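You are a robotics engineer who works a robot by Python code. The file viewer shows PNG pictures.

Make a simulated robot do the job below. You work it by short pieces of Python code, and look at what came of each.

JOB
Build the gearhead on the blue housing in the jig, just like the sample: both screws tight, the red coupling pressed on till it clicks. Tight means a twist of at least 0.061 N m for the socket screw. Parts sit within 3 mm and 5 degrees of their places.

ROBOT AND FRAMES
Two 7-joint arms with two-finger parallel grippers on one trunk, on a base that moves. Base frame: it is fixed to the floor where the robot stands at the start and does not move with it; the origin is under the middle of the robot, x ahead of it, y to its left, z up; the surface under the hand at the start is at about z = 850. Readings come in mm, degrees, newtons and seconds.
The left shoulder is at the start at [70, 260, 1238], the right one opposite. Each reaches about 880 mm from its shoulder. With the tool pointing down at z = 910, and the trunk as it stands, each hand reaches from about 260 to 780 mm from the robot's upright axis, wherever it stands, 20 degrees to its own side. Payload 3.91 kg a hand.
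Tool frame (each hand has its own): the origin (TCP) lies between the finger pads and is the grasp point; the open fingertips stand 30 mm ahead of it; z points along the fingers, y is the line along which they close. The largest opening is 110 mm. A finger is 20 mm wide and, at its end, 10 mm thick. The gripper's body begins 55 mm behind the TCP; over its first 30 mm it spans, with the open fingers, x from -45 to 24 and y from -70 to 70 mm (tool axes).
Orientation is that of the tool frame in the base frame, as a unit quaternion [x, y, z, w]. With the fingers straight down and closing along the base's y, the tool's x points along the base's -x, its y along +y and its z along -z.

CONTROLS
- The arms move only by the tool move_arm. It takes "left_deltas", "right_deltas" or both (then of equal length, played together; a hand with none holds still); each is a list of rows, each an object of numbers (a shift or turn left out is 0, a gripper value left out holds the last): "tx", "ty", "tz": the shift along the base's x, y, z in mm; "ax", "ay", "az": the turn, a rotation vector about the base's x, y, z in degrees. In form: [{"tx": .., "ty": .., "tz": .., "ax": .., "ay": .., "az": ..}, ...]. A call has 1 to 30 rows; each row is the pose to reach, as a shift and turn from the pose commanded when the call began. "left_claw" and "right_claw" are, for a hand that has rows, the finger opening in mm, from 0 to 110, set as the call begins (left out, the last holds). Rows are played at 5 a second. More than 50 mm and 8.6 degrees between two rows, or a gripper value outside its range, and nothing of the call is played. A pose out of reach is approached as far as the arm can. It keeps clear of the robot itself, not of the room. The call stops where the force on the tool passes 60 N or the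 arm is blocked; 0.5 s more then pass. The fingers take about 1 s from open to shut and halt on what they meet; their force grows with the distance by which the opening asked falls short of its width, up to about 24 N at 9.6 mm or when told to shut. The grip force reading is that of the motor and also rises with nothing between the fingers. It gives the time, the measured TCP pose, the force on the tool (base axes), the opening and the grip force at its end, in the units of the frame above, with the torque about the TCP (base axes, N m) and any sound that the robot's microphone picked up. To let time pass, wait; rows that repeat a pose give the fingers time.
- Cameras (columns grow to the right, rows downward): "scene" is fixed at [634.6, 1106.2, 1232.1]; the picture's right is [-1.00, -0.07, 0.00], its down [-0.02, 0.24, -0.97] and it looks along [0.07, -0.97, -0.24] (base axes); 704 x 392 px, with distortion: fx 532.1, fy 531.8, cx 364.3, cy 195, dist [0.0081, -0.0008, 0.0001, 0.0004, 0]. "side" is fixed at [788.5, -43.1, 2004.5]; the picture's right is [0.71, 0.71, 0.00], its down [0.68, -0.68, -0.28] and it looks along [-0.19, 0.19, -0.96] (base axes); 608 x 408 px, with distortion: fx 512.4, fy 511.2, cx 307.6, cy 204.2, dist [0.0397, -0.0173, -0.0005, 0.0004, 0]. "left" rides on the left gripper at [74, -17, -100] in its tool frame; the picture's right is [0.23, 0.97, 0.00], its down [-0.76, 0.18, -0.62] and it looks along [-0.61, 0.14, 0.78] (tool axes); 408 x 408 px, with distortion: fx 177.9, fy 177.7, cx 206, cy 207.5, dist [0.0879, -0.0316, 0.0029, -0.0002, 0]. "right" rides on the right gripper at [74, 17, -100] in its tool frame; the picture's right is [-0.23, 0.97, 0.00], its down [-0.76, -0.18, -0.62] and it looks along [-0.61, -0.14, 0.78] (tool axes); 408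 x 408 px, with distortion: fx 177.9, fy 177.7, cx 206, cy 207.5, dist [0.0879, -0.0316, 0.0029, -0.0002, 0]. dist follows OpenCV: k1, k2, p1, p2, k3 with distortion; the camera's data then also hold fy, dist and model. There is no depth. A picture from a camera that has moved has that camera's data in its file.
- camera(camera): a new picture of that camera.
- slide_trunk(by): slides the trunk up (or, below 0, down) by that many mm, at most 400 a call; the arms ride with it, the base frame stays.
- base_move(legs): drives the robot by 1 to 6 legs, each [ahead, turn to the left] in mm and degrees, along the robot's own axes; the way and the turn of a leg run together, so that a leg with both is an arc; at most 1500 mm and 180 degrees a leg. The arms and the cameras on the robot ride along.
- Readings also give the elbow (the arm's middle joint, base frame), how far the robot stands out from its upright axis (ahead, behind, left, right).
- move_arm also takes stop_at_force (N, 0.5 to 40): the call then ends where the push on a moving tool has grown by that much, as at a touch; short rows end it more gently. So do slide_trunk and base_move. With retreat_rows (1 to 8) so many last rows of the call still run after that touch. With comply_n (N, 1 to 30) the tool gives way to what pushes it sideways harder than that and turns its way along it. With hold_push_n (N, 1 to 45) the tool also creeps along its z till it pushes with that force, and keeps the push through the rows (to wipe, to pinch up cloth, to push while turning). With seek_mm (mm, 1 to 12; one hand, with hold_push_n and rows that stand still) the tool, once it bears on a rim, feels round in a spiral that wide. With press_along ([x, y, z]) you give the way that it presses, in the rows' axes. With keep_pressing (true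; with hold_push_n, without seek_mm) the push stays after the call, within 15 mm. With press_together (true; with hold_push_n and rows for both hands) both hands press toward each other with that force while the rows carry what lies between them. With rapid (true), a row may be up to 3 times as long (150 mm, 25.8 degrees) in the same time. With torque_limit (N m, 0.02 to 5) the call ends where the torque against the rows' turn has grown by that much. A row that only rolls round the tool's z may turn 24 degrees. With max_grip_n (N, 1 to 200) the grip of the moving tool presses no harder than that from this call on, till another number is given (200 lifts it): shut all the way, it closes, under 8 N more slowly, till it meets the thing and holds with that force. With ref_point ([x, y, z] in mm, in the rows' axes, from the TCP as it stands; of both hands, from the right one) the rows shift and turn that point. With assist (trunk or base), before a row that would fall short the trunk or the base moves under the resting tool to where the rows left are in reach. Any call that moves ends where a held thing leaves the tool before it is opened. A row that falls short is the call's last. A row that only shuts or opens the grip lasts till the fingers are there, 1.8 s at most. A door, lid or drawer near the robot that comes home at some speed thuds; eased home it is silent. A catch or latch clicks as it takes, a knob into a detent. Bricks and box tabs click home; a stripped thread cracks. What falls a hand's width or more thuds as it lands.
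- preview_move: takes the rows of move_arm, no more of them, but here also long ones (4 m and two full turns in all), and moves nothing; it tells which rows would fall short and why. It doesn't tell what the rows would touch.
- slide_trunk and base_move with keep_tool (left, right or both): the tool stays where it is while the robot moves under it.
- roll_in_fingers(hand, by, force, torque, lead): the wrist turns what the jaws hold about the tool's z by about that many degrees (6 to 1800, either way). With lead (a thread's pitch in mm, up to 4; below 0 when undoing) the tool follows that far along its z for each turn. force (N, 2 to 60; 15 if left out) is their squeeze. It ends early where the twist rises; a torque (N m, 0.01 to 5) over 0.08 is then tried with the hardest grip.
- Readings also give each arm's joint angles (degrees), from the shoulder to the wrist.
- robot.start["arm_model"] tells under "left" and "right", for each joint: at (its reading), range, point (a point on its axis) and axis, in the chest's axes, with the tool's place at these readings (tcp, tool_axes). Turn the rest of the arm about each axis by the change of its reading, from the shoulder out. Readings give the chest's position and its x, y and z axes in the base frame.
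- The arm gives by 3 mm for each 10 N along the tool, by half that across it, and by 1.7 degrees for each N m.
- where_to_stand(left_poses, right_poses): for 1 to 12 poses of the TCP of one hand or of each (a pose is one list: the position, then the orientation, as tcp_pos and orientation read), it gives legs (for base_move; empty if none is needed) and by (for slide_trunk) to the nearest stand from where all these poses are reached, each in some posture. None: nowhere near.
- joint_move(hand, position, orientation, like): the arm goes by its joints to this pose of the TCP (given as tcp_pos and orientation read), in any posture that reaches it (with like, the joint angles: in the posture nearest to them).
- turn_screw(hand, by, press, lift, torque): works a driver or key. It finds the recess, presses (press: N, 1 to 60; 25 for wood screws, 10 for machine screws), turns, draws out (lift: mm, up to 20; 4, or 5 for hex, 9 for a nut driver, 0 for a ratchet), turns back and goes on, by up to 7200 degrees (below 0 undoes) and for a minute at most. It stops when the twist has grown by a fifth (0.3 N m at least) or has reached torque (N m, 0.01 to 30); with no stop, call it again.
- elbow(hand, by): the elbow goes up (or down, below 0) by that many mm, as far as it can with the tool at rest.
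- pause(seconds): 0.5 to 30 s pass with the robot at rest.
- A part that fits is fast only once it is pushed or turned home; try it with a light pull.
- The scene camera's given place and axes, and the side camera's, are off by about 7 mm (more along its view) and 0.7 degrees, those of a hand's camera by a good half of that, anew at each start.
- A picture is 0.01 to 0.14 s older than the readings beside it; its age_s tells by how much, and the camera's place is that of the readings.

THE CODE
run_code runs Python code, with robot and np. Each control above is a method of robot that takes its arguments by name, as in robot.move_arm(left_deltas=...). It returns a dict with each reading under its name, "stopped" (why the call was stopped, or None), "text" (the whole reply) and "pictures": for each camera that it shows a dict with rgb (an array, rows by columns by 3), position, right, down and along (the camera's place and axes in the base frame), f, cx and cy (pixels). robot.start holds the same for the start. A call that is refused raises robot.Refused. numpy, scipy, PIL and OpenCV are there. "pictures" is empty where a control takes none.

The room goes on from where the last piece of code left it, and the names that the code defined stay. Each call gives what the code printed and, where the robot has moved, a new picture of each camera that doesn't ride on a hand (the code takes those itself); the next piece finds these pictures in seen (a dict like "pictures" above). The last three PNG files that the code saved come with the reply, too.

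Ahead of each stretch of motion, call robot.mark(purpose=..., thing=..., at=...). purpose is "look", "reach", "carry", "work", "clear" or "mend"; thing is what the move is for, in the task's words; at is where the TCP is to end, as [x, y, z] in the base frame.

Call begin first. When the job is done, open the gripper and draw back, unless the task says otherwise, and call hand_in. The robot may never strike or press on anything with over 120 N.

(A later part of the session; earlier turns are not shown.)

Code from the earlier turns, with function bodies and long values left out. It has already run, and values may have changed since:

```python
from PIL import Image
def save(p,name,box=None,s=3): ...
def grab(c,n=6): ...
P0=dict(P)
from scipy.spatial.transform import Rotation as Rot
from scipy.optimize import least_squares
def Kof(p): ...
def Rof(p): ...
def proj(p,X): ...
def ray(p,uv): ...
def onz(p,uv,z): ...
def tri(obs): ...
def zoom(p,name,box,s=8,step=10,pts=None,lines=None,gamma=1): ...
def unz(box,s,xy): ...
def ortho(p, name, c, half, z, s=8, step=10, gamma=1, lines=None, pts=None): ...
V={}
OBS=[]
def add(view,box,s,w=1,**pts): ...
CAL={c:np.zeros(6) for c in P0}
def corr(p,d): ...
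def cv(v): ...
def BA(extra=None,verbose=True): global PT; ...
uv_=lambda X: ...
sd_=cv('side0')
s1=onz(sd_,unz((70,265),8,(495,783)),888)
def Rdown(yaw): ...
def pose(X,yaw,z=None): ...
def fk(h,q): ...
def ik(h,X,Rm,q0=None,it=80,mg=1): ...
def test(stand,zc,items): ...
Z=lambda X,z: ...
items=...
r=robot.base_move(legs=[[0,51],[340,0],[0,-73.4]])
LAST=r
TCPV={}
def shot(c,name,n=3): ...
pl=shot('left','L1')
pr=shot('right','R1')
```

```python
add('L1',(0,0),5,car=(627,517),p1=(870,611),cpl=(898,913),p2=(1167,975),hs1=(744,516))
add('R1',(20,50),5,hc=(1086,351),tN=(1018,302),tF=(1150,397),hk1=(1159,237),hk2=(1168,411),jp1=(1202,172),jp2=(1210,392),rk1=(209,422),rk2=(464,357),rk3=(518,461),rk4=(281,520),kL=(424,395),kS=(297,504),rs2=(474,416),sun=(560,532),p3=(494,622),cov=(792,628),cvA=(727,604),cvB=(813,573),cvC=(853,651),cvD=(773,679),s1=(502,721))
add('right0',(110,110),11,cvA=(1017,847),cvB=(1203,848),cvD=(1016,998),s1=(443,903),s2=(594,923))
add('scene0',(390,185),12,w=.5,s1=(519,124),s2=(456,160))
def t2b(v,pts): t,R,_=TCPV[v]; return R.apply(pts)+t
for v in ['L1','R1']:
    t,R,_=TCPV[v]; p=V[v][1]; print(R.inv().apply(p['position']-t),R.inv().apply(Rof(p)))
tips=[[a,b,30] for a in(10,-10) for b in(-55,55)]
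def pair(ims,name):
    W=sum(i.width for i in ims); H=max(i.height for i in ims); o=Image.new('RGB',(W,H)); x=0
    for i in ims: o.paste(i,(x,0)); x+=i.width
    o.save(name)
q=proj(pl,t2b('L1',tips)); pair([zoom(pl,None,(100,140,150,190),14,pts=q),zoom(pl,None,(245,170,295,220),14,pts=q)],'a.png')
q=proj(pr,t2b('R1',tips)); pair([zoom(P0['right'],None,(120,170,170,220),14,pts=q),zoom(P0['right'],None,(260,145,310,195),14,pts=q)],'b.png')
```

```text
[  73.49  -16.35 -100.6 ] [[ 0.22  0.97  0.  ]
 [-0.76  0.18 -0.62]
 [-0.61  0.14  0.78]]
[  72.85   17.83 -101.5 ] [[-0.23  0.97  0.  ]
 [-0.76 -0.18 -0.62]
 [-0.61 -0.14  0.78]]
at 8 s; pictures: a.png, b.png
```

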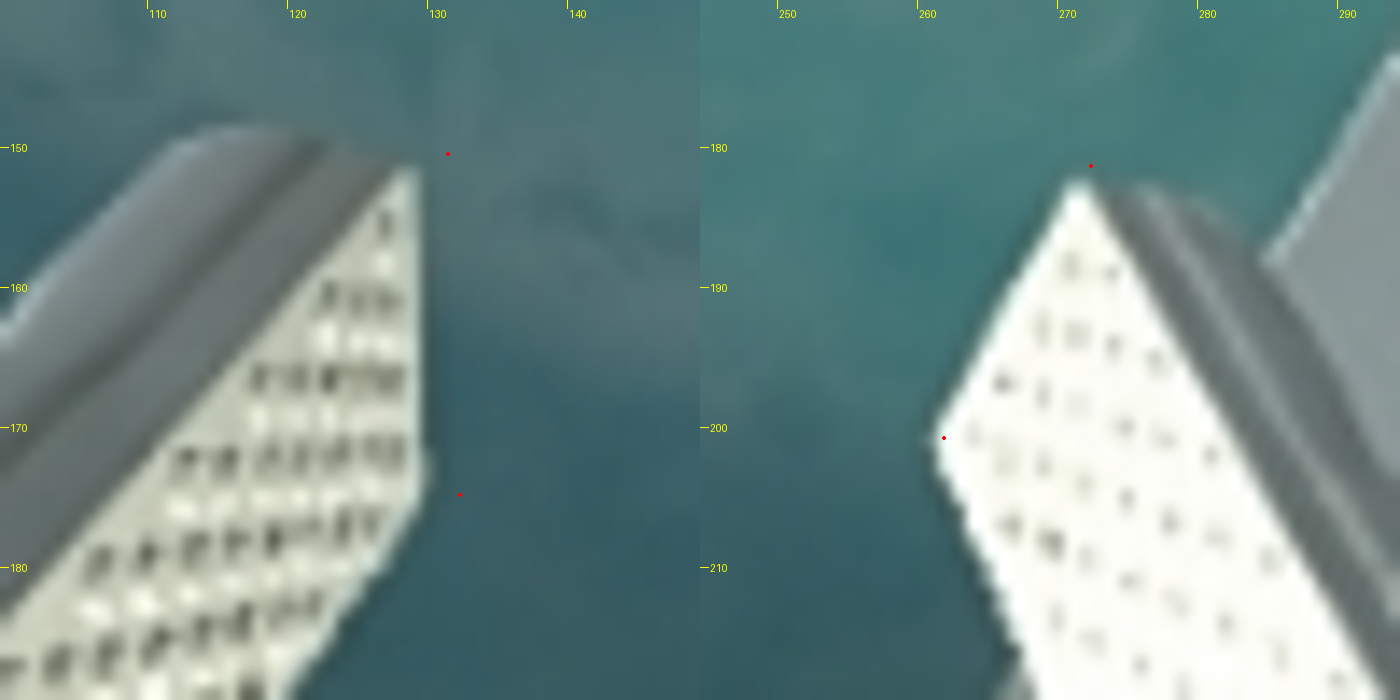

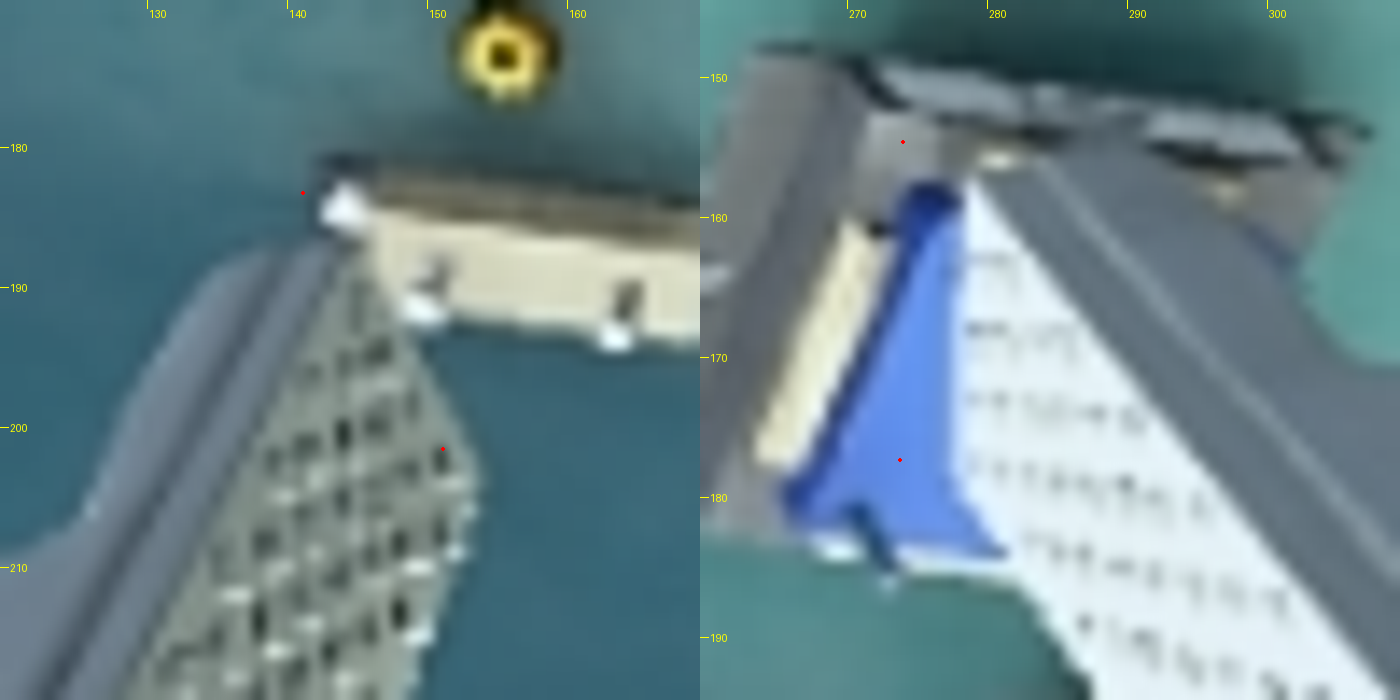

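```python
for i in range(3):
    rr=robot.camera(camera='left'); print(list(rr.keys()),rr['pictures']['left']['position'],rr['pictures']['left']['along'].tolist())
print(V['L1'][1]['position'])
print(robot.preview_move(left_deltas=[{'tz':-10}]))
import os; print(os.listdir('.'))
```

```text
['stopped', 'text', 'taken', 'pictures'] [ 759.   390.2 1229.3] [0.614, -0.1047, -0.7823]
['stopped', 'text', 'taken', 'pictures'] [ 759.   390.2 1229.3] [0.614, -0.1047, -0.7823]
['stopped', 'text', 'taken', 'pictures'] [ 759.   390.2 1229.3] [0.614, -0.1047, -0.7823]
[ 759.   390.2 1229.3]
{'stopped': None, 'text': 'every row is in reach', 'every row is in reach': '', 'pictures': {}}
['now.json', '.link', 'r.png', '.new', 'a.png', '.mark', 'c.png', 's.png', '.shown', 'l.png', 'printed.txt', 'pics', 'b.png']
at 8 s; pictures: scene, side
```

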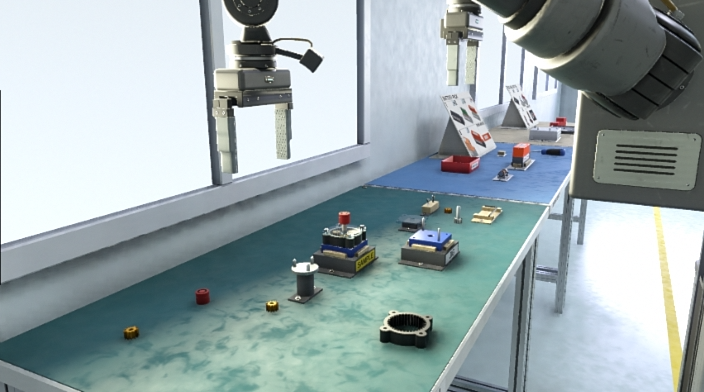

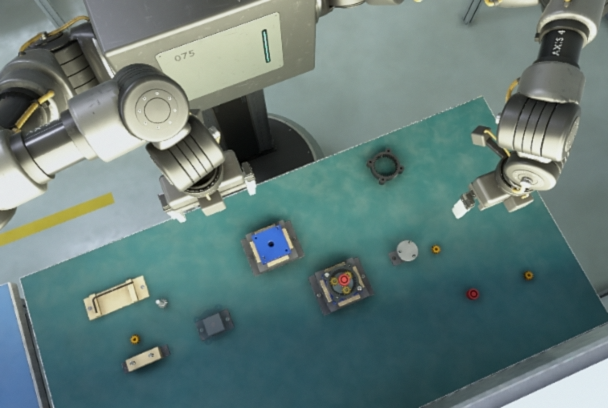

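```python
LAST=robot.pause(seconds=0.5); print(LAST['text'])
for c in('left','right'):
    p=robot.camera(camera=c)['pictures'][c]; R=Rot.from_quat(LAST[c+'_orientation'])
    print(p['position'],R.inv().apply(p['position']-LAST[c+'_tcp_pos']),np.round(R.inv().apply(Rof(p)),4).tolist())
    p=P0[c]; R=Rot.from_quat(robot.start[c+'_orientation'])
    print(p['position'],R.inv().apply(p['position']-robot.start[c+'_tcp_pos']),np.round(R.inv().apply(Rof(p)),4).tolist())
```

```text
time: 8.3
left_tcp_pos: [832.9, 377.4, 1128.9]
left_orientation: [0.195, 0.981, 0.001, 0.0]
left_ft_force: [0.1, 0.8, -0.1]
left_mean force: [0.35, 0.36, -0.11]
left_wrist_torque: [0.01, -0.03, 0.02]
left_grip_width: 110.1
left_gripper_force: 0.1
left_joint angles: [124.6, 40.8, -117.1, 97.3, -83.8, 24.9, 141.6]
left_elbow: [699.5, 577.9, 1399.7]
right_tcp_pos: [514.4, 18.3, 1228.1]
right_orientation: [0.197, 0.98, 0.0, 0.0]
right_ft_force: [-0.5, 0.4, 0.8]
right_mean force: [0.12, 0.29, -0.05]
right_wrist_torque: [-0.01, 0.01, 0.01]
right_grip_width: 110.1
right_gripper_force: 0.0
right_joint angles: [129.7, 18.6, -85.0, 121.2, -83.7, 41.1, -163.3]
right_elbow: [400.3, -202.0, 1475.0]
trunk travel left (down, up): [-748.0, 192.0]
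robot x, y, heading: [208.6, 253.3, -22.5]
stands out: [582.0, 284.0, 568.0, 414.0]
chest position: [209.5, 258.5, 1239.6]
chest axes: [[0.9231, -0.3846, -0.0002], [0.3846, 0.9231, -0.0003], [0.0003, 0.0002, 1.0]]
[ 758.7  390.2 1229.5] [  73.49  -16.35 -100.6 ] [[0.2241, 0.9746, 0.0034], [-0.7619, 0.1774, -0.623], [-0.6077, 0.137, 0.7822]]
[ 455.   332.7 1229.7] [ 72.  -16.5 -99.3] [[0.2272, 0.9738, 0.0002], [-0.7624, 0.178, -0.6221], [-0.6059, 0.1412, 0.7829]]
[ 454.    62.8 1329.6] [  72.9   17.7 -101.5] [[-0.2257, 0.9742, 0.0014], [-0.7623, -0.1757, -0.6229], [-0.6066, -0.1417, 0.7823]]
[ 299.9  -88.5 1329.7] [ 72.33  16.26 -99.64] [[-0.2255, 0.9742, -0.0004], [-0.7631, -0.1769, -0.6216], [-0.6056, -0.1399, 0.7834]]
at 8 s; pictures: scene, side
```

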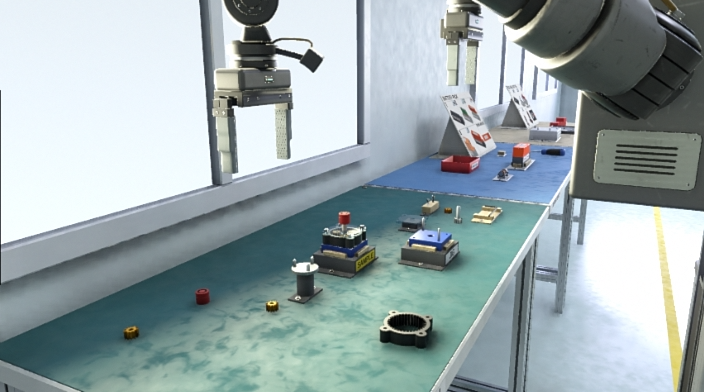

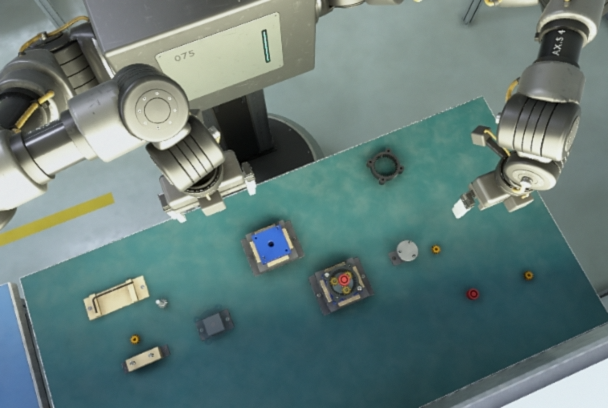

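```python
def orth(M): u,s,vt=np.linalg.svd(np.array(M,float)); return u@vt
MNT={'left':(np.array([73.6,-17.15,-100.]),orth([[.2272,.9738,0],[-.7622,.178,-.6224],[-.6061,.1414,.7827]])),
     'right':(np.array([73.6,17.15,-100.]),orth([[-.2272,.9738,0],[-.7622,-.178,-.6224],[-.6061,-.1414,.7827]]))}
def tool_from_cam(c,p):
    t,M=MNT[c]; R=Rof(p).T@M; return p['position']-R@t, Rot.from_matrix(R)
def toolcam(c,C=None):
    p=dict(P0[c]); p['position']=MNT[c][0]; p['right'],p['down'],p['along']=MNT[c][1]; return corr(p,(C or CAL)[c])
TOBS=[]  # (cam, tool point, uv, weight)
def addt(c,box,s,lst,w=.6):
    for X,xy in lst: TOBS.append((c,np.array(X,float),unz(box,s,xy),w))
addt('left',(100,140),14,[((10,-55,30),(417,160)),((-10,-55,30),(430,492))])
addt('left',(245,170),14,[((10,55,30),(378,178)),((-10,55,30),(234,447))])
addt('right',(120,170),14,[((10,-55,30),(352,226)),((-10,-55,30),(487,478))],.4)
addt('right',(260,145),14,[((10,55,30),(268,172)),((-10,55,30),(254,486))])
DV={}
def cv(v):
    p=V[v][1]
    if v in DV: p=corr(p,DV[v])
    return corr(p,CAL[V[v][0]])
def toolpose(v):
    p=V[v][1]
    if v in DV: p=corr(p,DV[v])
    return tool_from_cam(V[v][0],p)
from collections import Counter
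from scipy.sparse import lil_matrix
SV=np.array([.6,.6,.6,.08,.08,.08])
def BA(extra=None,show=()):
    global PT,SD
    cnt=Counter(o[1] for o in OBS); names=[k for k in cnt if cnt[k]>1]; ix={k:i for i,k in enumerate(names)}
    obs=[o for o in OBS if o[1] in ix]; cams=list(CAL)
    byv={}
    for o in obs: byv.setdefault(o[0],[]).append(o)
    hv=[v for v in byv if V[v][0] in MNT]; n0=24+6*len(hv)
    X0=[tri([(cv(o[0]),o[2]) for o in obs if o[1]==k])[0] for k in names]
    x=np.r_[np.concatenate([CAL[c] for c in cams]),np.concatenate([DV.get(v,np.zeros(6)) for v in hv]),np.ravel(X0)]
    pre={v:([ix[o[1]] for o in L],np.array([o[2] for o in L]),np.array([[o[3]] for o in L])/.3) for v,L in byv.items()}
    cache={}
    def cam(v,C,D):
        key=(v,C[V[v][0]].tobytes(),D[v].tobytes() if v in D else b'')
        if key not in cache: cache[key]=corr(corr(V[v][1],D[v]) if v in D else V[v][1],C[V[v][0]])
        return cache[key],key
    def f(x):
        C={c:x[6*i:6*i+6] for i,c in enumerate(cams)}; D={v:x[24+6*i:30+6*i] for i,v in enumerate(hv)}; XX=x[n0:].reshape(-1,3); r=[]
        for v,(I,uv,w) in pre.items():
            p,key=cam(v,C,D); k2=key+(XX[I].tobytes(),)
            if k2 not in cache: cache[k2]=((proj(p,XX[I])-uv)*w).ravel()
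            r.append(cache[k2])
        for c in MNT:
            k2=(c,C[c].tobytes())
            if k2 not in cache:
                L=[o for o in TOBS if o[0]==c]; cache[k2]=((proj(toolcam(c,C),[o[1] for o in L])-[o[2] for o in L])*np.array([[o[3]] for o in L])/.3).ravel()
            r.append(cache[k2])
        for c in cams: r.append(C[c]/(np.array([5,5,8,.5,.5,.5])*(1 if c in('scene','side') else .55)))
        for v in hv: r.append(D[v]/SV*(.5 if v.endswith('t0') else 1))
        if extra: r.append(np.ravel(extra(dict(zip(names,XX)),C)))
        return np.concatenate(r)
    s=least_squares(f,x,loss='soft_l1',f_scale=2,max_nfev=25); x=s.x
    for i,c in enumerate(cams): CAL[c]=x[6*i:6*i+6]
    for i,v in enumerate(hv): DV[v]=x[24+6*i:30+6*i]
    PT=dict(zip(names,x[n0:].reshape(-1,3))); sd=np.sqrt(np.diag(np.linalg.inv(s.jac.T@s.jac)))
    print('cost',s.cost,len(s.fun)-len(x))
    for i,c in enumerate(cams): print(c,CAL[c],sd[6*i:6*i+6])
    for v in hv[-6:]: print(' ',v,DV[v])
    for k in show: i=ix[k]; print(k,PT[k],sd[n0+3*i:n0+3*i+3],' '.join('%s:%.1f'%(o[0],np.linalg.norm(proj(cv(o[0]),PT[k])[0]-o[2])) for o in obs if o[1]==k))
def ex(X,C):
    r=[]
    for grp in [('p1','p2','p3'),('rA','rB','rC','rD'),('hc','tF','tN','hk1','hk2'),('cov','cvA','cvB','cvC','cvD')]:
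        g=[k for k in grp if k in X]; m=np.mean([X[k][2] for k in g]); r+=[(X[k][2]-m)/.15 for k in g]
    return r
BA(ex,['hc','tF','tN','d1t','car','p1','p2','p3','cpl','rA','rB','rC','rD','sun','cov','cvA','cvB','cvD','s1','s2','jp1','scpl'])
ang=lambda d:np.degrees(np.arctan2(d[1],d[0]))
S=np.array([onz(cv('side0'),unz((230,205),6.5,q),913) for q in [(680,495),(765,455),(757,551)]]); print([(round(ang(s-S.mean(0))),np.linalg.norm(s-S.mean(0))) for s in S])
pair([ortho(cv('L1'),None,PT['car'],35,PT['car'][2],10),ortho(cv('L1'),None,PT['p1'],15,PT['p1'][2],23)],'a.png')
```

```text
cost 28.184368877569447 145
scene [ 2.14 -1.13  3.94  0.41  0.17  0.17] [2.13 2.32 2.76 0.13 0.12 0.15]
side [-0.75  0.67 -3.23 -0.01  0.1   0.36] [3.02 3.78 2.56 0.19 0.15 0.11]
left [ 2.66  0.91  6.04 -0.08  0.21 -0.17] [0.65 0.53 0.48 0.19 0.21 0.13]
right [-3.84 -0.96 -2.04 -0.08  0.06  0.29] [0.59 0.55 0.68 0.18 0.17 0.13]
  left0 [-0.07 -0.41 -0.03 -0.04 -0.04  0.04]
  right0 [ 0.3  -0.2  -0.66 -0.   -0.    0.04]
  L1 [ 0.12 -0.01 -0.09  0.01  0.03 -0.01]
  R1 [ 0.03  0.16  0.3  -0.01  0.01  0.02]
hc [571.03  58.82 894.73] [0.96 1.04 1.34] scene0:0.2 side0:0.1 left0:0.1 R1:0.3
tF [604.89  73.24 894.76] [0.95 1.01 1.34] scene0:0.2 side0:0.1 left0:0.1 R1:0.1
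tN [537.03  45.14 894.71] [0.99 1.06 1.34] scene0:0.1 side0:0.1 R1:0.1
d1t [556.8   93.34 922.2 ] [0.95 1.22 1.48] scene0:0.2 left0:0.1
car [793.94 258.98 898.78] [1.05 0.95 1.42] scene0:0.1 side0:0.2 left0:0.2 L1:0.1
p1 [838.53 318.26 859.12] [1.19 1.05 1.5 ] scene0:0.1 side0:0.0 left0:0.2 L1:0.1
p2 [1022.47  418.    859.09] [1.67 1.38 1.51] scene0:0.1 side0:0.1 L1:0.2
p3 [ 505.51 -290.14  859.12] [1.44 1.93 1.51] scene0:0.3 side0:0.1 right0:0.1 R1:0.1
cpl [961.09 297.4  867.93] [1.47 1.2  1.62] scene0:0.1 side0:0.1 L1:0.1
rA [640.84 353.91 866.76] [0.99 1.04 1.45] scene0:0.1 side0:0.1 left0:0.0
rB [590.15 365.96 866.72] [0.96 1.05 1.45] scene0:0.2 side0:0.1 left0:0.1
rC [601.72 416.83 866.75] [1.   1.16 1.45] scene0:0.0 side0:0.2 left0:0.2
rD [652.55 405.02 866.77] [1.02 1.14 1.45] scene0:0.1 side0:0.0 left0:0.1
sun [ 488.72 -198.55  890.47] [1.28 1.6  1.56] scene0:0.1 side0:0.2 right0:0.1 R1:0.2
cov [ 603.68 -148.65  871.02] [1.27 1.51 1.67] scene0:0.5 side0:0.4 right0:0.1 R1:0.1
cvA [ 571.82 -167.64  871.04] [1.41 1.67 1.68] R1:0.3 right0:0.3
cvB [ 585.25 -117.15  871.02] [1.35 1.51 1.68] R1:0.1 right0:0.1
cvD [ 622.65 -180.4   871.03] [1.53 1.72 1.68] R1:0.1 right0:0.1
s1 [ 544.58 -318.37  888.41] [1.59 2.34 2.15] R1:0.3 right0:0.3 scene0:0.1
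s2 [ 559.41 -281.54  888.48] [1.8  2.2  2.25] right0:0.1 scene0:0.5
jp1 [552.   134.04 849.35] [0.98 1.07 1.51] scene0:0.0 left0:0.0 R1:0.0
scpl [742.23 107.24 953.51] [1.06 1.13 1.38] scene0:0.1 side0:0.2
[(-141, np.float64(17.72130190502136)), (99, np.float64(18.152139024393378)), (-22, np.float64(18.002347424261185))]
at 8 s; pictures: a.png
```

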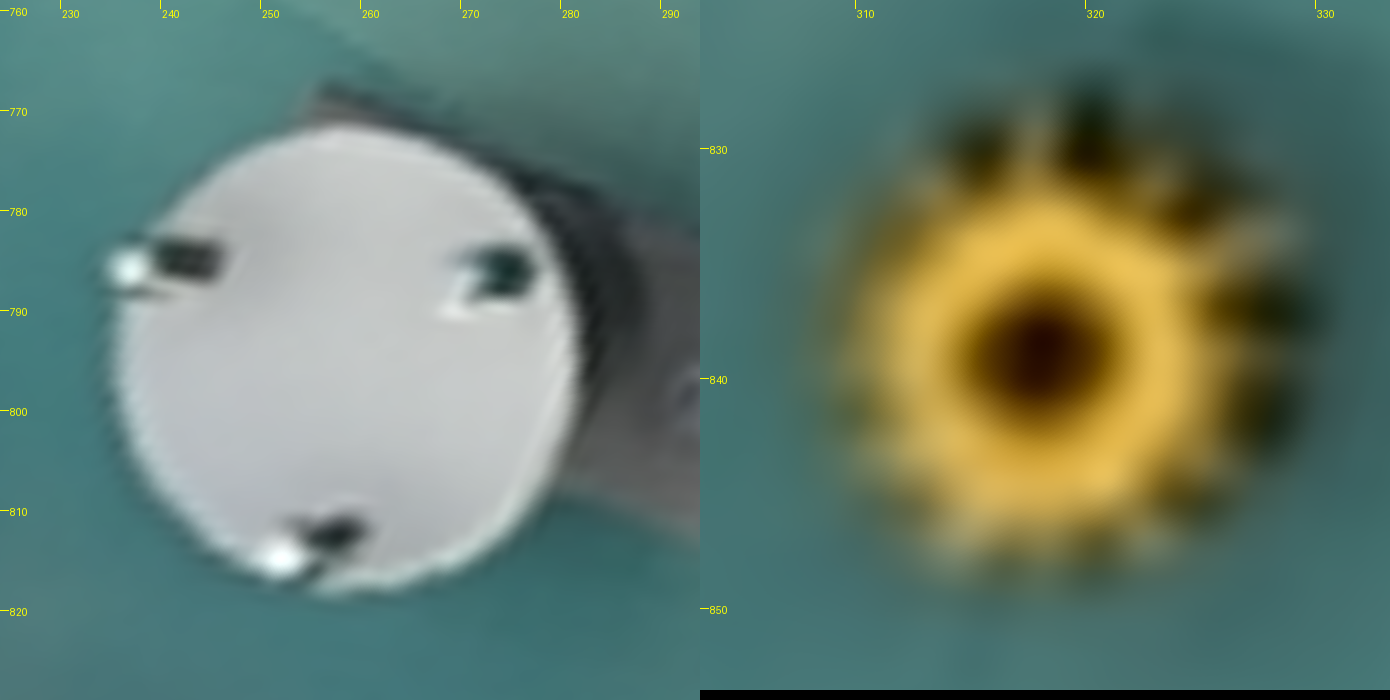

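```python
CMD={}
def campose(h): return tool_from_cam(h,robot.camera(camera=h)['pictures'][h])
def yawof(R): return (R*Rot.from_quat([0,1,0,0]).inv()).as_euler('ZYX',degrees=True)
def meas(h):
    t,R=campose(h); t2=np.array(LAST[h+'_tcp_pos']); R2=Rot.from_quat(LAST[h+'_orientation'])
    return t,R,t2,R2
for h in MNT:
    t,R,t2,R2=meas(h); CMD[h]=[(t+t2)/2,R]; print(h,t,t2,yawof(R),yawof(R2))
def rep(h,full=False):
    t,R,t2,R2=meas(h); r=LAST
    print('cmd',CMD[h][0],yawof(CMD[h][1]),'| cam',t,yawof(R),'| tcp',t2,yawof(R2))
    print('  t',r['time'],'F',r[h+'_ft_force'],r.get(h+'_mean force'),'T',r[h+'_wrist_torque'],'w',r[h+'_grip_width'],'gf',r[h+'_gripper_force'],'q',r[h+'_joint angles'],'stopped:',r['stopped'])
    std=('time','left_','right_','trunk','robot x','stands','chest')
    for l in r['text'].split('\n'):
        if full or not l.startswith(std): print('  >',l)
def plan(h,wps,step=36,astep=7.5,blend=25):
    # wps: list of (position, yaw or Rotation or None)
    p0,R0=CMD[h]; ps=[np.array(p0,float)]; Rs=[R0]
    for p,y in wps:
        R=Rs[-1] if y is None else (y if isinstance(y,Rot) else Rdown(y)); p=np.array(p,float)
        pa,Ra=ps[-1],Rs[-1]; rv=(R*Ra.inv()).as_rotvec()
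        n=max(1,int(np.ceil(max(np.linalg.norm(p-pa),np.degrees(np.linalg.norm(rv))*step/astep))))
        for i in range(1,n+1): ps.append(pa+(p-pa)*i/n); Rs.append(Rot.from_rotvec(rv*i/n)*Ra)
    ps=np.array(ps); N=len(ps)-1
    if len(wps)>1 and blend:
        sm=ps.copy()
        for i in range(N+1):
            b=min(blend,i,N-i); sm[i]=ps[i-b:i+b+1].mean(0)
        ps=sm
    n=int(np.ceil(N/step+1)) if N>step/2 else 1
    w=np.ones(n)
    if n>2: w[0]=w[-1]=.5
    I=np.round(np.cumsum(w)/w.sum()*N).astype(int)
    rows=[]
    for i in I:
        d=ps[i]-p0; a=np.degrees((Rs[i]*R0.inv()).as_rotvec())
        rows.append(dict(zip(['tx','ty','tz','ax','ay','az'],[round(float(v),3) for v in np.r_[d,a]])))
    return rows,[ps[-1],Rs[-1]]
def go(h,wps,claw=None,step=36,astep=7.5,blend=25,hold=0,**kw):
    global LAST
    rows,end=plan(h,wps,step,astep,blend); rows+=[rows[-1]]*hold
    a={h+'_deltas':rows}
    if claw is not None: a[h+'_claw']=claw
    LAST=robot.move_arm(**a,**kw); CMD[h]=end; rep(h); return LAST
def mark(p,t,at): robot.mark(purpose=p,thing=t,at=[round(float(v),1) for v in at])
mark('reach','planet carrier',[794.3,259,925])
go('left',[([794.3,259,975],-92)],claw=64)
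pl=shot('left','L2'); zoom(pl,'a.png',(60,60,360,260),5,pts=proj(pl,[PT[k] for k in('car','p1','hs1','hs2')]))
```

```text
left [ 833.28  377.51 1129.56] [ 832.9  377.4 1128.9] [-22.67  -0.06  -0.07] [-22.49   0.02   0.11]
right [ 515.29   18.48 1229.65] [ 514.4   18.3 1228.1] [-22.64  -0.02  -0.09] [-22.73   0.     0.  ]
cmd [794.3 259.  975. ] [-92.   0.   0.] | cam [793.69 257.81 976.57] [-91.75   0.22  -0.13] | tcp [793.1 259.4 975.1] [-91.78   0.16  -0.16]
  t 11.0 F [0.2, 0.5, 0.3] None T [-0.01, 0.02, 0.0] w 64.3 gf 0.0 q [108.5, 26.0, -122.0, 99.9, -64.2, 12.5, 92.9] stopped: None
  > left joints allow a turn about the tool's z of: [270.0, -80.0]
at 11 s; pictures: scene, side, a.png
```

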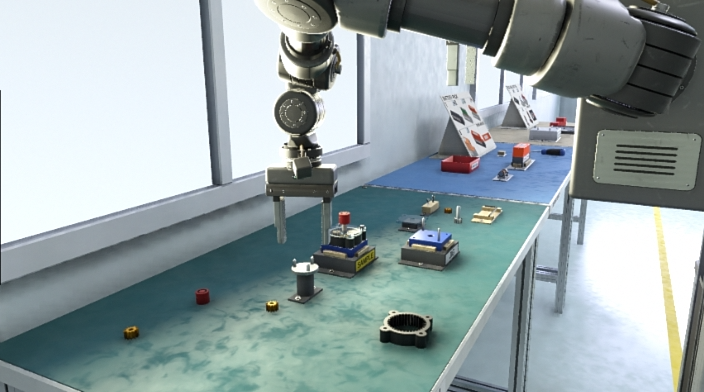

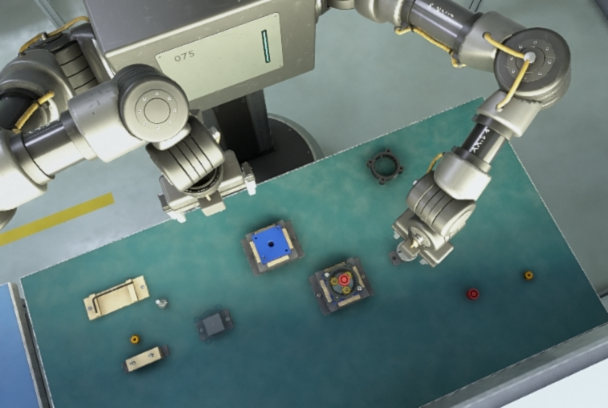

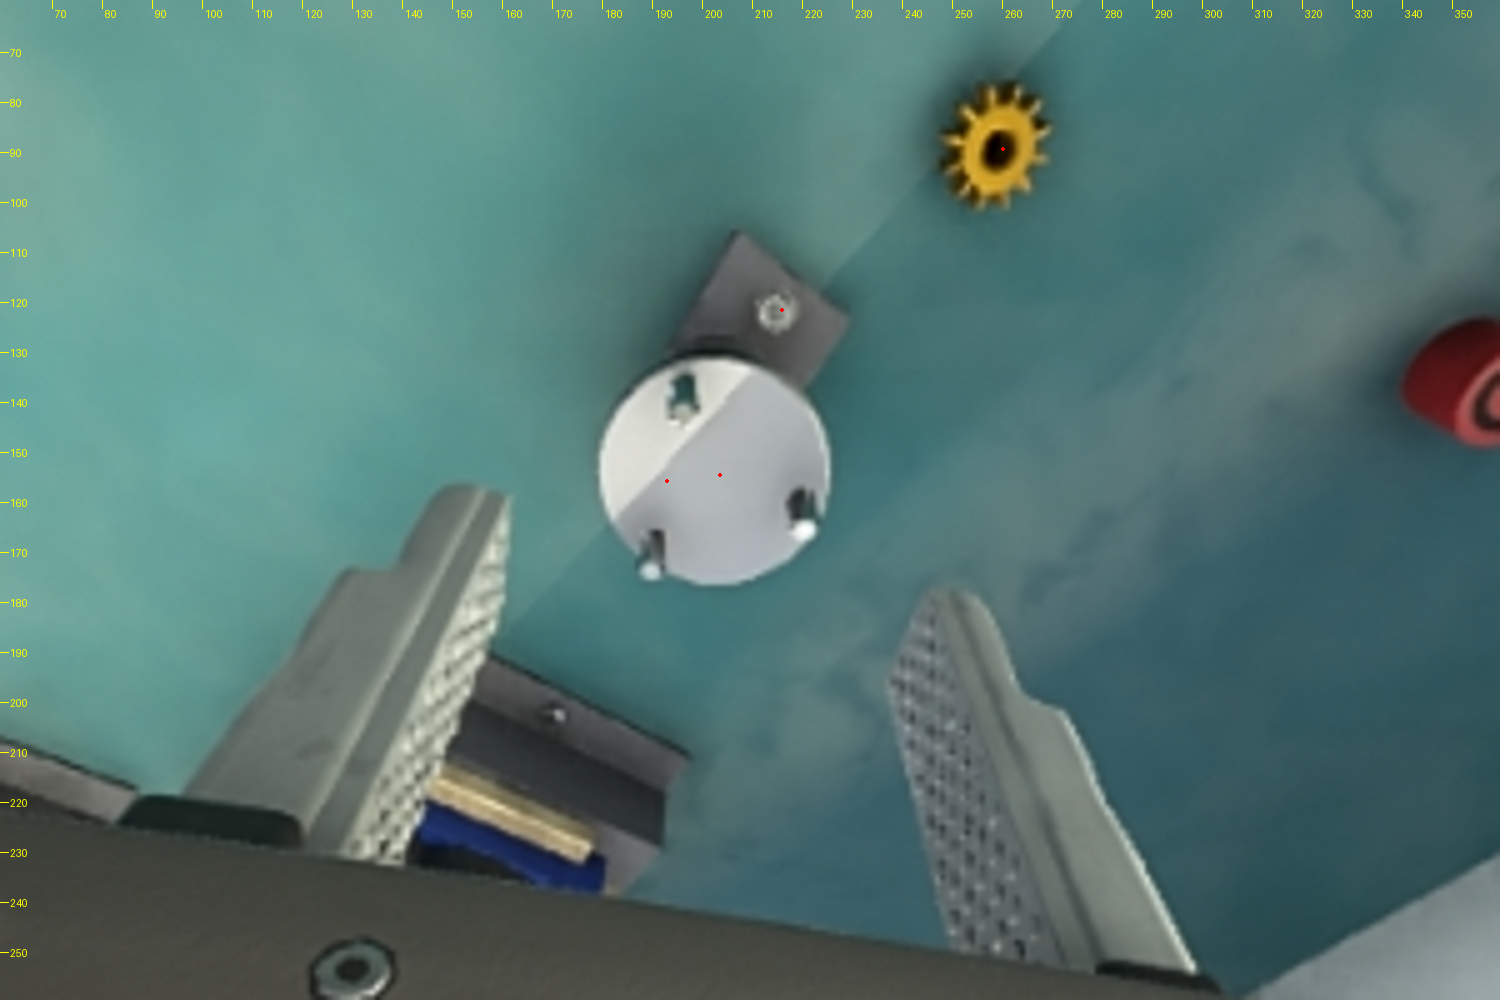

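```python
from scipy.ndimage import map_coordinates, gaussian_filter1d, gaussian_filter
def samp(p,X):
    uv=proj(p,X.reshape(-1,3)); return np.stack([map_coordinates(p['rgb'][...,k].astype(float),[uv[:,1],uv[:,0]],order=3,mode='nearest') for k in range(3)],-1).reshape(X.shape[:-1]+(3,))
def polar(p,c,z,rs,th):
    return samp(p,np.stack([c[0]+np.outer(np.cos(th),rs),c[1]+np.outer(np.sin(th),rs),np.full((len(th),len(rs)),z)],-1))
def circ(p,c,z,r,w=2.5,arcs=None,sign=0,ch=None,it=3):
    c=np.array(c[:2],float); th=np.radians(np.arange(0,360,5.) if arcs is None else np.concatenate([np.arange(a,b,4.) for a,b in arcs]))
    for k in range(it):
        rs=np.arange(max(r-w,.1),r+w,.05); I=polar(p,c,z,rs,th); G=np.gradient(I,axis=1)
        g=np.linalg.norm(G,axis=2) if not sign else sign*(G@np.array(ch or [1,1,1]))
        e=rs[np.argmax(gaussian_filter1d(g,3,axis=1),1)]; Q=c+np.c_[np.cos(th),np.sin(th)]*e[:,None]
        s=least_squares(lambda x:np.linalg.norm(Q-x[:2],axis=1)-x[2],np.r_[c,r],loss='cauchy',f_scale=.2); c=s.x[:2]; r=s.x[2]; w=max(w*.7,1)
    return np.r_[c,z],r,np.median(np.abs(s.fun))
def addw(v,k,X,w=1): OBS.append((v,k,proj(cv(v),X)[0],w))
def rm(v,k): OBS[:]=[o for o in OBS if not(o[0]==v and o[1]==k)]
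def phase(p,c,z,r0,r1,n=12,ch=(1,0,-1)):
    th=np.radians(np.arange(0,360,1.)); I=(polar(p,c,z,np.linspace(r0,r1,5),th)@np.array(ch,float)).mean(1)
    F=np.sum(I*np.exp(1j*n*th))/180; return np.degrees(np.angle(F))/n,abs(F)
for v in ['L1','L2']:
    X,r_,e=circ(cv(v),PT['car'],PT['car'][2],23); print(v,X,r_,e); rm(v,'car'); addw(v,'car',X,2)
X,r_,e=circ(pl,PT['p1'],PT['p1'][2],3.5,1.8,sign=1); print(X,r_,e,phase(pl,X,X[2],8.5,10)); addw('L2','p1',X,1.5)
add('L2',(60,60),5,hs1=(776,312),hq1=(737,231),hq2=(852,318))
add('L1',(0,0),5,hq1=(767,468),hq2=(767,571))
add('scene0',(255,250),8,w=.5,hq1=(388,423),hq2=(261,393))
addt('left',(60,60),5,[((10,-32.1,30),(512,495)),((10,32.1,30),(928,587)),((-10,32.1,30),(886,683))])
BA(ex,['car','p1','hq1','hq2','hc']); print(toolpose('L2')[0])
pl=cv('L2');pair([ortho(pl,None,PT['car'],35,PT['car'][2],10),ortho(pl,None,PT['p1'],15,PT['p1'][2],23)],'a.png')
zoom(grab('scene'),'b.png',(260,220,350,310),10)
```

```text
L1 [794.88 258.87 898.78] 23.060497557581517 0.16873042259141435
L2 [793.39 257.53 898.78] 23.211495895621635 0.13932518982343112
[837.95 317.76 859.12] 3.4020315476877316 0.09843452767190297 (np.float64(1.2967681495538954), np.float64(18.885187522103827))
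cost 35.0059296554741 163
scene [ 2.07 -1.62  6.38  0.43  0.2   0.18] [2.03 2.27 2.25 0.12 0.12 0.14]
side [-0.71  1.26 -1.66  0.02  0.09  0.39] [2.97 3.78 2.33 0.19 0.15 0.11]
left [ 2.95  0.73  6.2  -0.11  0.07 -0.14] [0.49 0.42 0.44 0.15 0.17 0.12]
right [-3.86 -1.   -2.06 -0.09  0.06  0.32] [0.58 0.52 0.67 0.17 0.16 0.13]
  left0 [-0.15 -0.22 -0.02 -0.04 -0.02 -0.01]
  right0 [ 0.47 -0.13 -0.59 -0.01  0.02  0.05]
  L1 [-0.12 -0.17 -0.78  0.04 -0.01  0.  ]
  R1 [ 0.04  0.17  0.26 -0.01  0.01  0.03]
  L2 [ 0.48 -0.3   0.28 -0.    0.02  0.  ]
car [793.77 258.33 899.7 ] [0.63 0.65 1.15] scene0:0.3 side0:0.1 left0:0.1 L1:0.1 L2:0.1
p1 [837.92 317.8  860.18] [0.75 0.64 1.21] scene0:0.2 side0:0.1 left0:0.2 L1:0.2 L2:0.1
hq1 [790.75 293.53 851.  ] [0.71 0.7  1.64] L2:0.2 L1:0.2 scene0:0.1
hq2 [820.09 282.26 851.66] [0.79 0.75 1.7 ] L2:0.2 L1:0.3 scene0:0.1
hc [570.9   58.87 895.65] [0.79 0.92 1.08] scene0:0.2 side0:0.1 left0:0.1 R1:0.3
[794.2  257.96 976.17]
at 11 s; pictures: a.png, b.png
```

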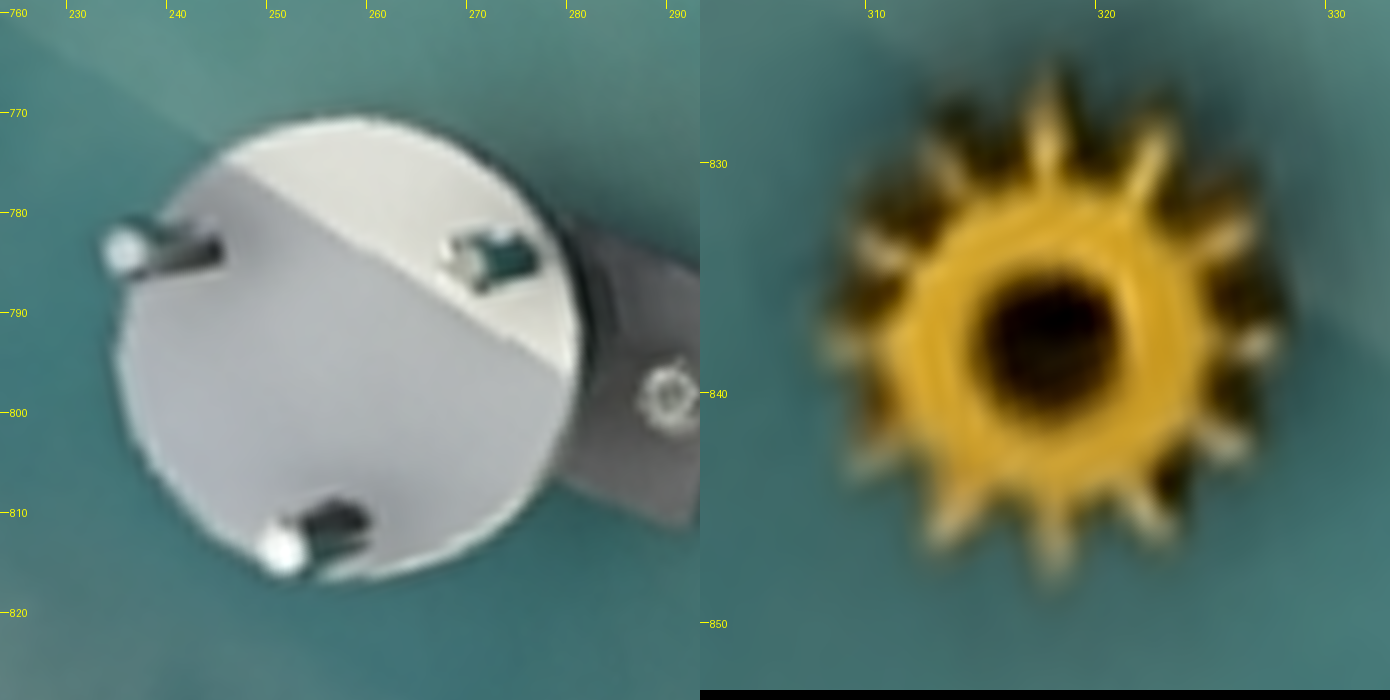

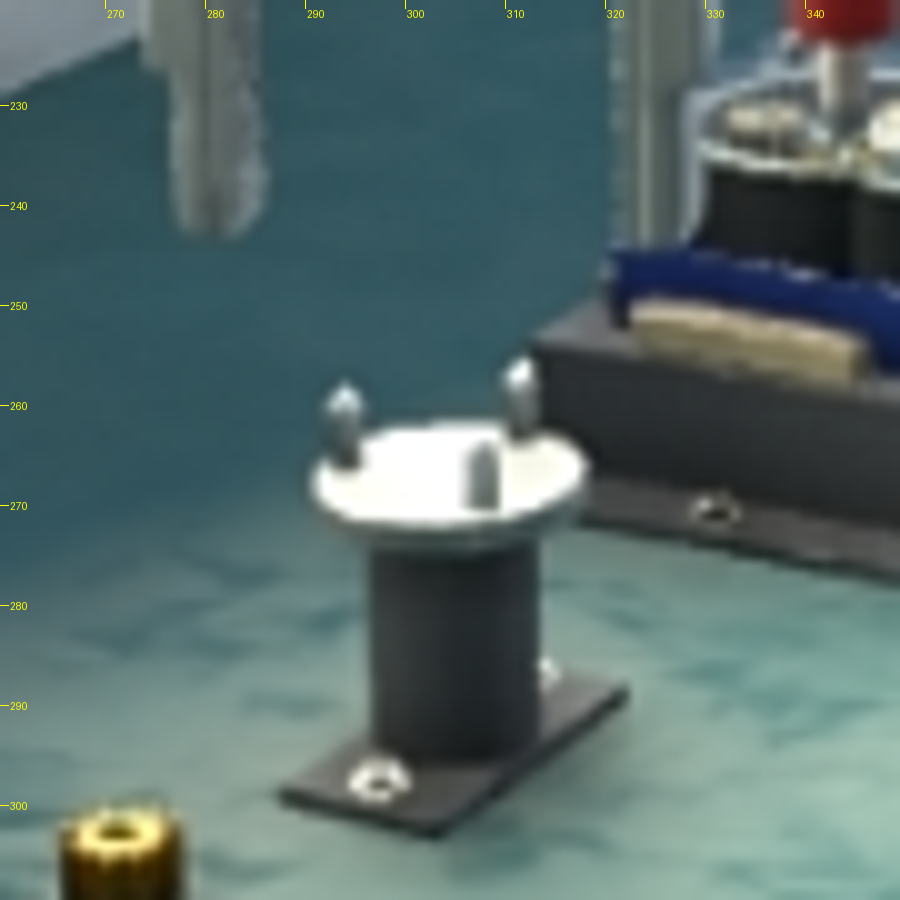

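```python
def sync(v):
    h=V[v][0]; t,R=toolpose(v); R2=Rot.from_quat(LAST[h+'_orientation'])
    CMD[h]=[t,Rot.from_rotvec((R2*R.inv()).as_rotvec()*.3)*R]
def grip(h,w,**kw):
    global LAST
    LAST=robot.move_arm(**{h+'_deltas':[{}],h+'_claw':w},**kw); rep(h); return LAST
sync('L2')
go('left',[(Z(PT['car'],924.3),-92)],step=25)
pl=shot('left','L3'); X,r_,e=circ(pl,PT['car'],PT['car'][2],23); t,R=toolpose('L3'); print(X,r_,e,R.inv().apply(X-t))
zoom(grab('scene'),'b.png',(260,220,350,310),10)
if np.linalg.norm(R.inv().apply(X-t)[:2])<1.5:
    grip('left',0)
    pl=shot('left','L4'); X,r_,e=circ(pl,PT['car'],PT['car'][2],23); t,R=toolpose('L4'); print(X,r_,e,R.inv().apply(X-t))
zoom(pl,'a.png',(120,110,290,250),7)
```

```text
cmd [793.77 258.33 924.3 ] [-92.   0.   0.] | cam [793.44 259.19 925.08] [-92.11  -0.29   0.36] | tcp [794.7 258.9 924.6] [-92.27  -0.24   0.41]
  t 12.5 F [-0.1, -0.4, 0.7] None T [-0.01, -0.01, 0.0] w 64.3 gf 0.0 q [103.2, 25.3, -124.6, 98.1, -59.7, 7.6, 91.8] stopped: None
  > left joints allow a turn about the tool's z of: [270.0, -80.0]
[792.82 259.18 899.7 ] 22.968893543359197 0.1822937687950983 [ 0.09 -0.79 25.37]
cmd [793.77 258.33 924.3 ] [-92.   0.   0.] | cam [793.27 259.11 924.76] [-92.1   -0.28   0.32] | tcp [794.5 258.8 924.3] [-92.27  -0.24   0.41]
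  t 13.5 F [0.4, -0.2, 1.2] [-0.31, -0.02, 0.33] T [-0.01, -0.02, 0.01] w 44.8 gf 23.9 q [103.2, 25.2, -124.5, 98.1, -59.7, 7.6, 91.8] stopped: None
  > left joints allow a turn about the tool's z of: [270.0, -80.0]
[793.84 259.19 899.7 ] 22.99756754254868 0.2711252537209532 [ 0.23  0.43 25.06]
at 14 s; pictures: scene, side, b.png, a.png
```

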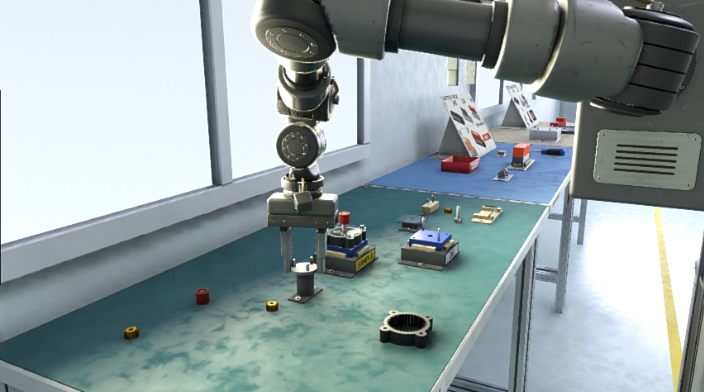

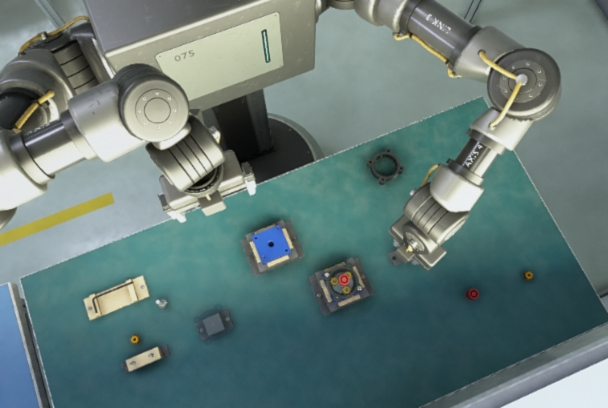

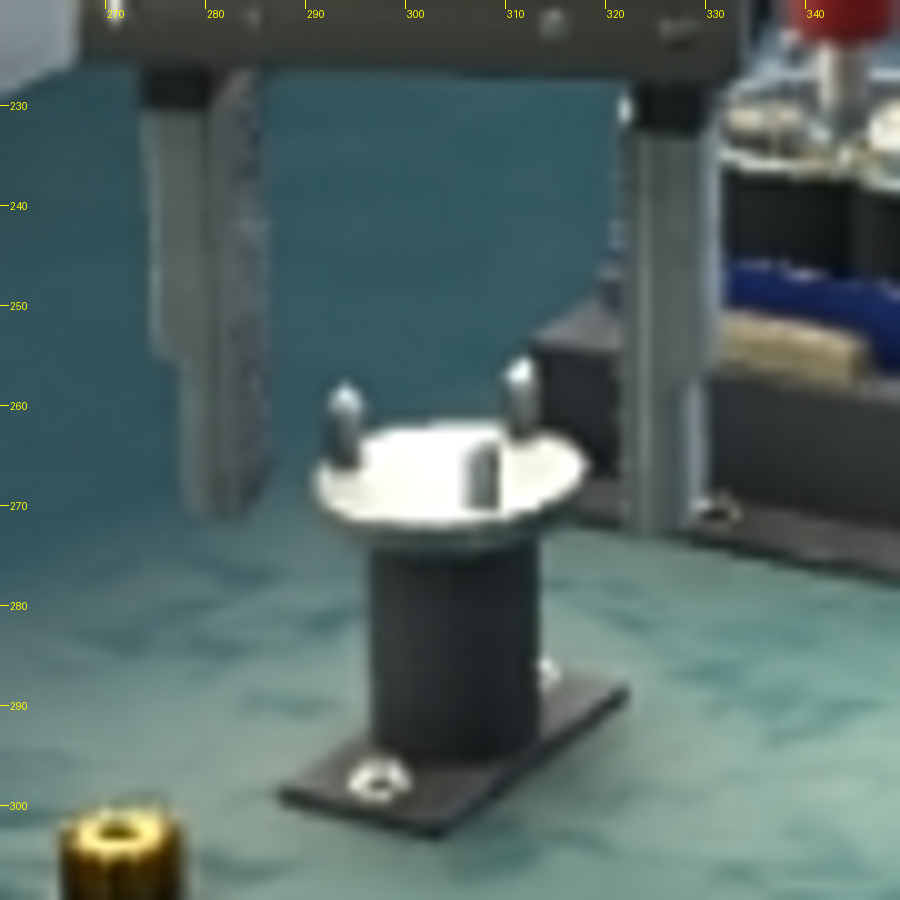

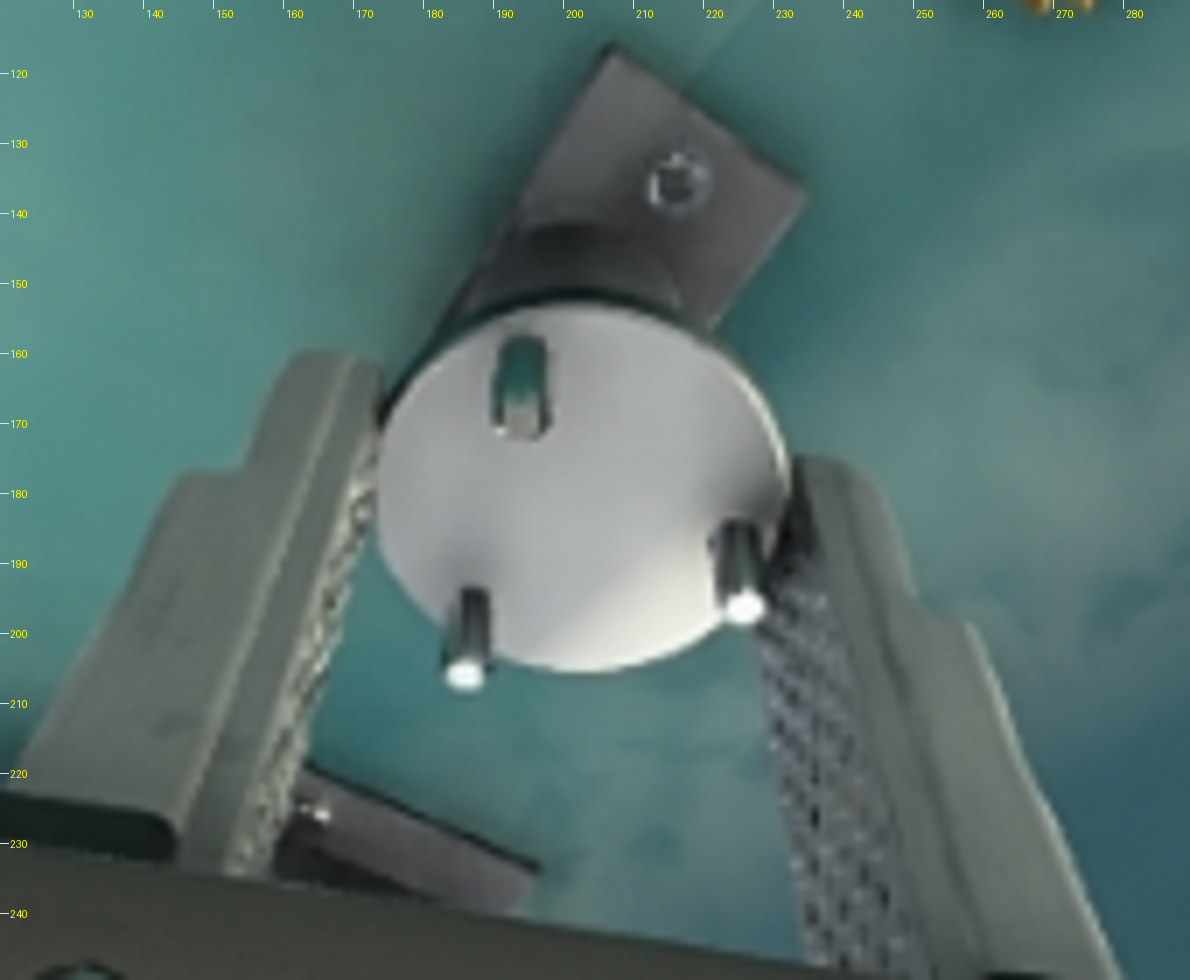

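```python
addw('L3','car',[792.82,259.18,899.7],2)
add('L4',(120,110),7,hs1=(678,183),hq1=(611,45),hq2=(811,187))
mark('carry','planet carrier',Z(PT['hc'],926))
c0=CMD['left'][0]
CMD['left'][1]=Rot.from_euler('ZYX',[-92.1,-.15,.2],degrees=True)*Rdown(0)
go('left',[(Z(c0,1003),CMD['left'][1]),(Z(PT['hc'],998),-112.4)],blend=22,step=32)
pl=shot('left','L5'); zoom(pl,'a.png',(100,70,300,250),7,pts=proj(pl,[PT[k] for k in('hc','tF','tN','d1t','hk1','hk2','jp1','jp2')]))
ps=shot('scene','S5'); zoom(ps,'b.png',(380,160,480,275),10)
pr=shot('right','R5'); zoom(pr,'c.png',(150,50,330,200),6)
```

```text
cmd [570.9   58.87 998.  ] [-112.4    0.     0. ] | cam [604.18  91.18 997.48] [-109.55   -0.15   -0.04] | tcp [602.7  89.7 997.4] [-109.54   -0.03   -0.16]
  t 16.4 F [0.7, 0.0, 0.4] None T [-0.01, -0.01, 0.0] w 44.8 gf 23.3 q [109.4, -2.3, -110.1, 107.0, -64.5, 12.7, 111.8] stopped: None
  > left hand out of reach, approached as far as the arm can: row 12 (row 12: the arm would meet the other arm; short by 30.0 mm and 2.0 degrees)
  > left joints allow a turn about the tool's z of: [290.0, -60.0]
at 16 s; pictures: scene, side, a.png, b.png, c.png
```

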